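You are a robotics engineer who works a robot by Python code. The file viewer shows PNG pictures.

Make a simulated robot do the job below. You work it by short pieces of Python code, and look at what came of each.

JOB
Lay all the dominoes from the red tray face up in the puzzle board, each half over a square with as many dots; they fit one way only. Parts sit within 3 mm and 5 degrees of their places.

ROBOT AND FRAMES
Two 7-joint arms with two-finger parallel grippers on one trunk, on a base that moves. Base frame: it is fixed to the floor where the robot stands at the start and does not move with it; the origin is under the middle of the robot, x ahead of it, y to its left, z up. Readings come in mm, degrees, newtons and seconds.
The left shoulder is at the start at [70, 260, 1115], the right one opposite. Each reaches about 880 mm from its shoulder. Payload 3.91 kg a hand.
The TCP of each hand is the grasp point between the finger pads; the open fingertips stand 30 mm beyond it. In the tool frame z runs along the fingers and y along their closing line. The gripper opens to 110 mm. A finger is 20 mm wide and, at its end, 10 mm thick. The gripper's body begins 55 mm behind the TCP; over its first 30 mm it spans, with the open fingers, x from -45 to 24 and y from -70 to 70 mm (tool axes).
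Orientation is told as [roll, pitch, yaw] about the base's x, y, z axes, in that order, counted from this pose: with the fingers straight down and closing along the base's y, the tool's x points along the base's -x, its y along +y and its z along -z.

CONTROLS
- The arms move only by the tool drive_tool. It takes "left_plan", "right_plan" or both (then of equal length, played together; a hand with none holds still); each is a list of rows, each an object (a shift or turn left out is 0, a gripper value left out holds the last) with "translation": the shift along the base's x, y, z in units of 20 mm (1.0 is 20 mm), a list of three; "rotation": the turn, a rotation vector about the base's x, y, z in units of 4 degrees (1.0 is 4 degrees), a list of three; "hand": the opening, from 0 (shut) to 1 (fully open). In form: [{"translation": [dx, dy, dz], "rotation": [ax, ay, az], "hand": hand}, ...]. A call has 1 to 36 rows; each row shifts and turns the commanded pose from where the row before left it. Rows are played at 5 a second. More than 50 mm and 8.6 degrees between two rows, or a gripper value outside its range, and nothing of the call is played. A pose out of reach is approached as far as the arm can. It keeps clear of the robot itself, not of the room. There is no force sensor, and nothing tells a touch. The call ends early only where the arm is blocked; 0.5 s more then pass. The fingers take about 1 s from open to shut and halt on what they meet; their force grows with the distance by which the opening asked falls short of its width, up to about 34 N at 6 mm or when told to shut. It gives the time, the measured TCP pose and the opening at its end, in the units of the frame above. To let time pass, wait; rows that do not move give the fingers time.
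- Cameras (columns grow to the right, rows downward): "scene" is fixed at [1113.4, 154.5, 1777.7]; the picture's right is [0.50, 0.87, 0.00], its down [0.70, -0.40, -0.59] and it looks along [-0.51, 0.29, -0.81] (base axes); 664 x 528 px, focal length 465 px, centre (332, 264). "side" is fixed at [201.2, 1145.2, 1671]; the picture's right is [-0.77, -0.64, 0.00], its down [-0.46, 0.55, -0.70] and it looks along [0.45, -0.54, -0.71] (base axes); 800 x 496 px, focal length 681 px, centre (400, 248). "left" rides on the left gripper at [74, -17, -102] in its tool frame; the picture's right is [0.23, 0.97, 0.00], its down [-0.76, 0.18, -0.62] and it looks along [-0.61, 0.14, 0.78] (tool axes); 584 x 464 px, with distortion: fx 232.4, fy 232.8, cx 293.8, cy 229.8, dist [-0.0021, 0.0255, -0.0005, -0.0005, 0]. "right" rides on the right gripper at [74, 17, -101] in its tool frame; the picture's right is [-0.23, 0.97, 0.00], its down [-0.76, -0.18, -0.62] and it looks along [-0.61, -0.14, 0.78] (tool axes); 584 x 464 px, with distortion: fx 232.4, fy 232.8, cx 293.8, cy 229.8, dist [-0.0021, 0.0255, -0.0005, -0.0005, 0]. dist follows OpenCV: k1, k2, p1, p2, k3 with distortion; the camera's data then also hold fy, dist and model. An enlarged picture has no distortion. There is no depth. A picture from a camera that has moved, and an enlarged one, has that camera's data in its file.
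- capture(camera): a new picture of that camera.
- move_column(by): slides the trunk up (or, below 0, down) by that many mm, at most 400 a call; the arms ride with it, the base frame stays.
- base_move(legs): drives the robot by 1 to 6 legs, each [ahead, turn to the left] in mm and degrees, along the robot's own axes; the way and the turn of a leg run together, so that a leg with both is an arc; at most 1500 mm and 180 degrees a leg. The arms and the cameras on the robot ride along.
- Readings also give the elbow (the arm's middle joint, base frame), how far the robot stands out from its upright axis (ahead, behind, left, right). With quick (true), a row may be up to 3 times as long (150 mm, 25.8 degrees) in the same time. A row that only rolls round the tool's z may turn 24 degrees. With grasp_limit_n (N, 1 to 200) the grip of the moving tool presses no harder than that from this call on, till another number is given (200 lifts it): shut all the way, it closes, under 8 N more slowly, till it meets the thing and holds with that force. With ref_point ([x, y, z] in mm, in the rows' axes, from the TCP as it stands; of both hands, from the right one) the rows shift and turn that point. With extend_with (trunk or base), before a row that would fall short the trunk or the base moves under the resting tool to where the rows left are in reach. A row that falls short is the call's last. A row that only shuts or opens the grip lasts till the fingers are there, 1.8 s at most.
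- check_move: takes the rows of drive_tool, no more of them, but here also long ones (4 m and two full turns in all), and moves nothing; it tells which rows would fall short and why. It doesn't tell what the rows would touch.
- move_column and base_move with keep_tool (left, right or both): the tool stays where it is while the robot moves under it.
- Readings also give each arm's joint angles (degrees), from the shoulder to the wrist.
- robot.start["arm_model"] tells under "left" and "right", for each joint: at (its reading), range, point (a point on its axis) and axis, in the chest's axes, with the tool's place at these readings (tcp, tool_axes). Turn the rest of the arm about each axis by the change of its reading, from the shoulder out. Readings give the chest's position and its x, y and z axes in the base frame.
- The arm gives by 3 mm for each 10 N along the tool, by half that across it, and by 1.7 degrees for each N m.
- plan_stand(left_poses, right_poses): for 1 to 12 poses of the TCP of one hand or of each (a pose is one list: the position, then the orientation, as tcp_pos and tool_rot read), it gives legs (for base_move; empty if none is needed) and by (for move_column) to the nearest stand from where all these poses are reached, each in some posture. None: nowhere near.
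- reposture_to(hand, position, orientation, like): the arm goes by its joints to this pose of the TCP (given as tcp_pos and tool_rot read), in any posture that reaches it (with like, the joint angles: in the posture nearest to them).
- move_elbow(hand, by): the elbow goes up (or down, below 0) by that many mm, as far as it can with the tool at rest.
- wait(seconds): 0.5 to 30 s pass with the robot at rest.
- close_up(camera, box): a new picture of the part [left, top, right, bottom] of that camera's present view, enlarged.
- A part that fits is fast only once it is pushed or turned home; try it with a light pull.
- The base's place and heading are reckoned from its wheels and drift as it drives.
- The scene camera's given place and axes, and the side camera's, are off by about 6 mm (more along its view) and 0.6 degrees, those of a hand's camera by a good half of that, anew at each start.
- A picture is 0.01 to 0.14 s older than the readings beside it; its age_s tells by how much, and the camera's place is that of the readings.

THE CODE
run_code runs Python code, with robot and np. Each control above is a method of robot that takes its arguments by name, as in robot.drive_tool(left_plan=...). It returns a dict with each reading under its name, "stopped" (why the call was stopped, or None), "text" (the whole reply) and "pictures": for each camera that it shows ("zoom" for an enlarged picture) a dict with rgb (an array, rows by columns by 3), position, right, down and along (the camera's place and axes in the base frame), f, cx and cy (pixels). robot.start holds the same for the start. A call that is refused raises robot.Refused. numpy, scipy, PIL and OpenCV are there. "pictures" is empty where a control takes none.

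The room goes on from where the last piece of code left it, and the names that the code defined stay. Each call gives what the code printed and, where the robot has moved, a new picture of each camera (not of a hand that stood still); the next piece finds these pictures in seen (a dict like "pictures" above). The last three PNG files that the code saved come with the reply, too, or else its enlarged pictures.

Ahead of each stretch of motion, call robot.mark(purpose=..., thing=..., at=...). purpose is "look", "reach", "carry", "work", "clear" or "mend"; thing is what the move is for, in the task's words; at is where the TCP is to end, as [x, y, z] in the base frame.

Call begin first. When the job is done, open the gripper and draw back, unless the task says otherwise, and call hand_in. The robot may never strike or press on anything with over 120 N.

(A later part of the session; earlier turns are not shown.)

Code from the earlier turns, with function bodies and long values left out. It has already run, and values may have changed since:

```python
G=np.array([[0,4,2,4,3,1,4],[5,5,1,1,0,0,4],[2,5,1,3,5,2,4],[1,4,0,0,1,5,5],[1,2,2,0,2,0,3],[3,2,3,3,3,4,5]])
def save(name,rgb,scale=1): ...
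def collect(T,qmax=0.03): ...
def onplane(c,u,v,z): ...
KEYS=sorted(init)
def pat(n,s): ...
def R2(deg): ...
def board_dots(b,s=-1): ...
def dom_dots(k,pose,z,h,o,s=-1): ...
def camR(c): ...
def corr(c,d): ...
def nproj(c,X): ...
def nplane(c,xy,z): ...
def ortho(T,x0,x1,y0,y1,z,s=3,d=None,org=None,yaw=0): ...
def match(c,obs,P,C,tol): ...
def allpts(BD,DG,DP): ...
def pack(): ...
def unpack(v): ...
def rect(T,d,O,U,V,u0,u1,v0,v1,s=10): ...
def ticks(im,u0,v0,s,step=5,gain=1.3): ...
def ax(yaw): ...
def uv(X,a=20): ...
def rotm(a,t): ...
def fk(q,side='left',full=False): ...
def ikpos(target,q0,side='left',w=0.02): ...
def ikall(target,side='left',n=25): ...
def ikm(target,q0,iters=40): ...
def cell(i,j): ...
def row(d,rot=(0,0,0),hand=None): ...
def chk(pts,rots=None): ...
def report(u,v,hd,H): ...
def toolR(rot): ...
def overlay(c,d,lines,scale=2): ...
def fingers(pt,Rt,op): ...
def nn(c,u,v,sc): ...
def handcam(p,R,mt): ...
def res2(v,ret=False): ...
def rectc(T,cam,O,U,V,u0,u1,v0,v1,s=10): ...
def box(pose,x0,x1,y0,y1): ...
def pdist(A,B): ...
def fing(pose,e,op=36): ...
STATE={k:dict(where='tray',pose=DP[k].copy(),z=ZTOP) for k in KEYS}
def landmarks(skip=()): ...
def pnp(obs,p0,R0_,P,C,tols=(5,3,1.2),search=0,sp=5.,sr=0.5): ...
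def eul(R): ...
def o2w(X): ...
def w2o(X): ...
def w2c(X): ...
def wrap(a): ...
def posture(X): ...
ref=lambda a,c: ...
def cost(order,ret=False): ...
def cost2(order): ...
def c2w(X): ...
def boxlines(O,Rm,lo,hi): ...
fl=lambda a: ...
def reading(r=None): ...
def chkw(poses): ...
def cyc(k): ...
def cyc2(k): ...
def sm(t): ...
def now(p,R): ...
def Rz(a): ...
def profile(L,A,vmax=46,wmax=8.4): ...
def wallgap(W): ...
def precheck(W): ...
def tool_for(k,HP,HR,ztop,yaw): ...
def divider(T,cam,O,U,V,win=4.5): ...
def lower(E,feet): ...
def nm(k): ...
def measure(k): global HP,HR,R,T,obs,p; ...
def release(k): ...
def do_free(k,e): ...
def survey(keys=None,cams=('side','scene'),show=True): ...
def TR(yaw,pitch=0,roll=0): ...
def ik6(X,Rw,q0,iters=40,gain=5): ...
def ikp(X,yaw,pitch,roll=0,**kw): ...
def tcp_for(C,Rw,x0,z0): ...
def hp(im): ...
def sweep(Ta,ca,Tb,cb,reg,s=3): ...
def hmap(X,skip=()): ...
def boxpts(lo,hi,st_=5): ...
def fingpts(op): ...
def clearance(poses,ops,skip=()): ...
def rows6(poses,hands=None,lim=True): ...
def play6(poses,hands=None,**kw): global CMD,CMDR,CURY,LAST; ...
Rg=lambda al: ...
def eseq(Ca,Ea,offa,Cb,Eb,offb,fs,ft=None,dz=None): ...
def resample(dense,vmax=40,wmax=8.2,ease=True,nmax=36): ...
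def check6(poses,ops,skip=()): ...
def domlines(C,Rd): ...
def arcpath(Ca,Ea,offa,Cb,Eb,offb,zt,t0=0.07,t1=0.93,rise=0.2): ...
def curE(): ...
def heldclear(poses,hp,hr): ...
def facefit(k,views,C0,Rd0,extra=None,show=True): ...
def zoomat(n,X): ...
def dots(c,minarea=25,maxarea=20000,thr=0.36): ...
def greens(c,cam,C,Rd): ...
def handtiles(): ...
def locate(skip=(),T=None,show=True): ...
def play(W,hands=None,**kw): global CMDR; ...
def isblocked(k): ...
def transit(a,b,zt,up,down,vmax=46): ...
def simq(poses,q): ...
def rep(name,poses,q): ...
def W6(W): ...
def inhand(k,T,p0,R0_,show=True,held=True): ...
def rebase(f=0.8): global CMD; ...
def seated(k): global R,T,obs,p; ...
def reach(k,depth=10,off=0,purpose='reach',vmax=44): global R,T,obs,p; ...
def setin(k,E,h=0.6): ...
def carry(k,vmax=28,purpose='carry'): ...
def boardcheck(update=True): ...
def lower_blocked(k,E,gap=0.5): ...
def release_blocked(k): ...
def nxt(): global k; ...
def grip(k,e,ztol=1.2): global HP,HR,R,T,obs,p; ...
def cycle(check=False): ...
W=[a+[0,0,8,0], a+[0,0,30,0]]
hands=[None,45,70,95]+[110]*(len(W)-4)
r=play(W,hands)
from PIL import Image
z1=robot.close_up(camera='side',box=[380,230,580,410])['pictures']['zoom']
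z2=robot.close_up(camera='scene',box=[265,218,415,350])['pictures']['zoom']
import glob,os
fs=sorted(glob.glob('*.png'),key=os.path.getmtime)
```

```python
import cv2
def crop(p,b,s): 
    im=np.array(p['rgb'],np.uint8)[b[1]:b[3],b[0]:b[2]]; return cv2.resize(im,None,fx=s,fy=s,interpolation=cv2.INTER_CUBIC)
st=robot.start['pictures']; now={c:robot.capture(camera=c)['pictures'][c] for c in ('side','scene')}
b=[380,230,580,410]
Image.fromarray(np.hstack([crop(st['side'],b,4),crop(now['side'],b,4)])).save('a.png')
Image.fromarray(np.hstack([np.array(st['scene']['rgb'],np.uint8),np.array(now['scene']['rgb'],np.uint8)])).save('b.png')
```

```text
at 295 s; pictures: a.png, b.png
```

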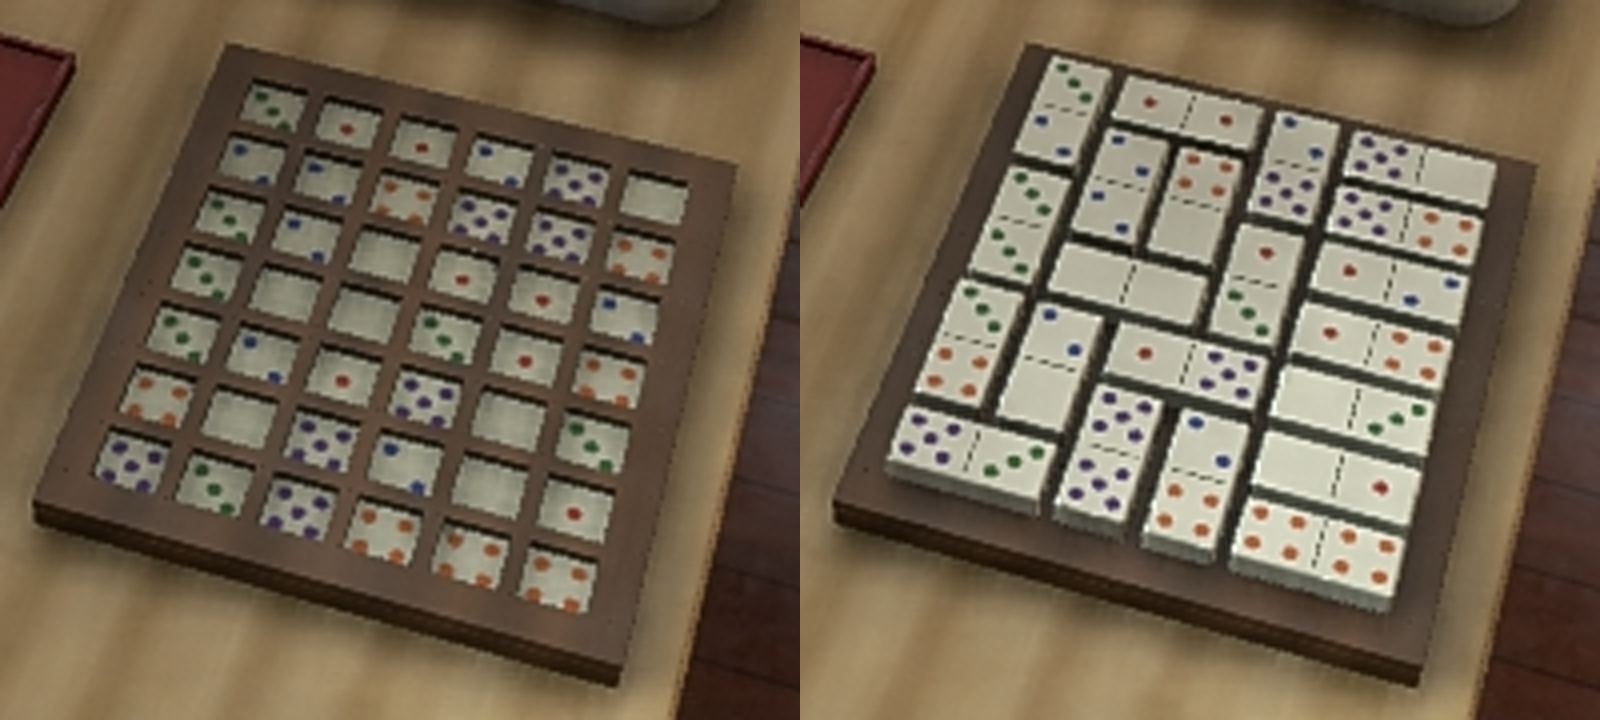

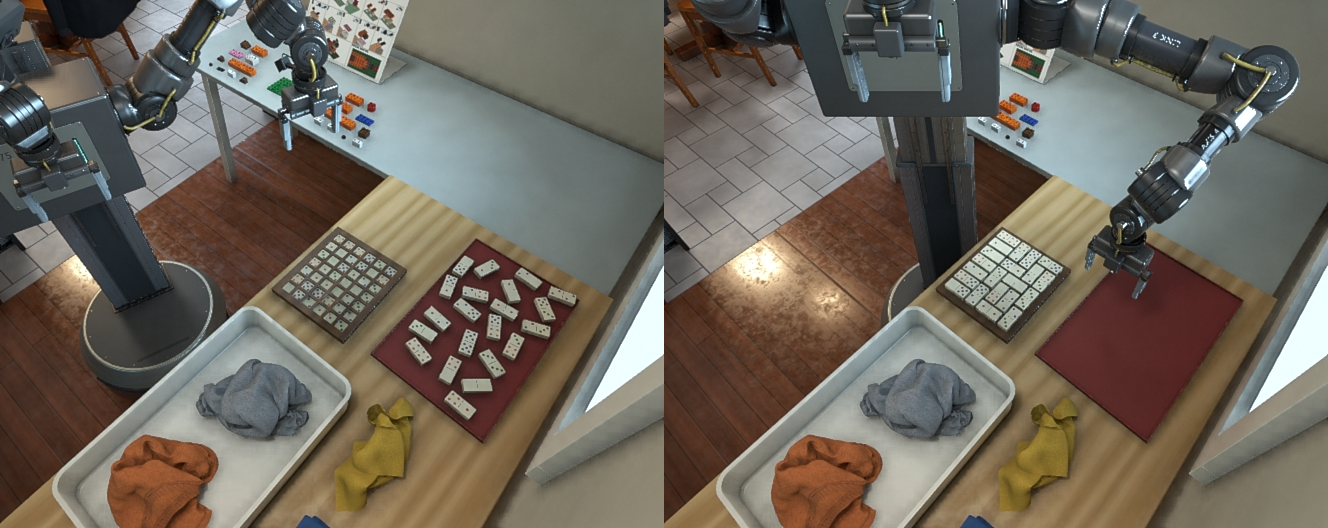

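Request:
hand_in()

```text
Handed in.
```

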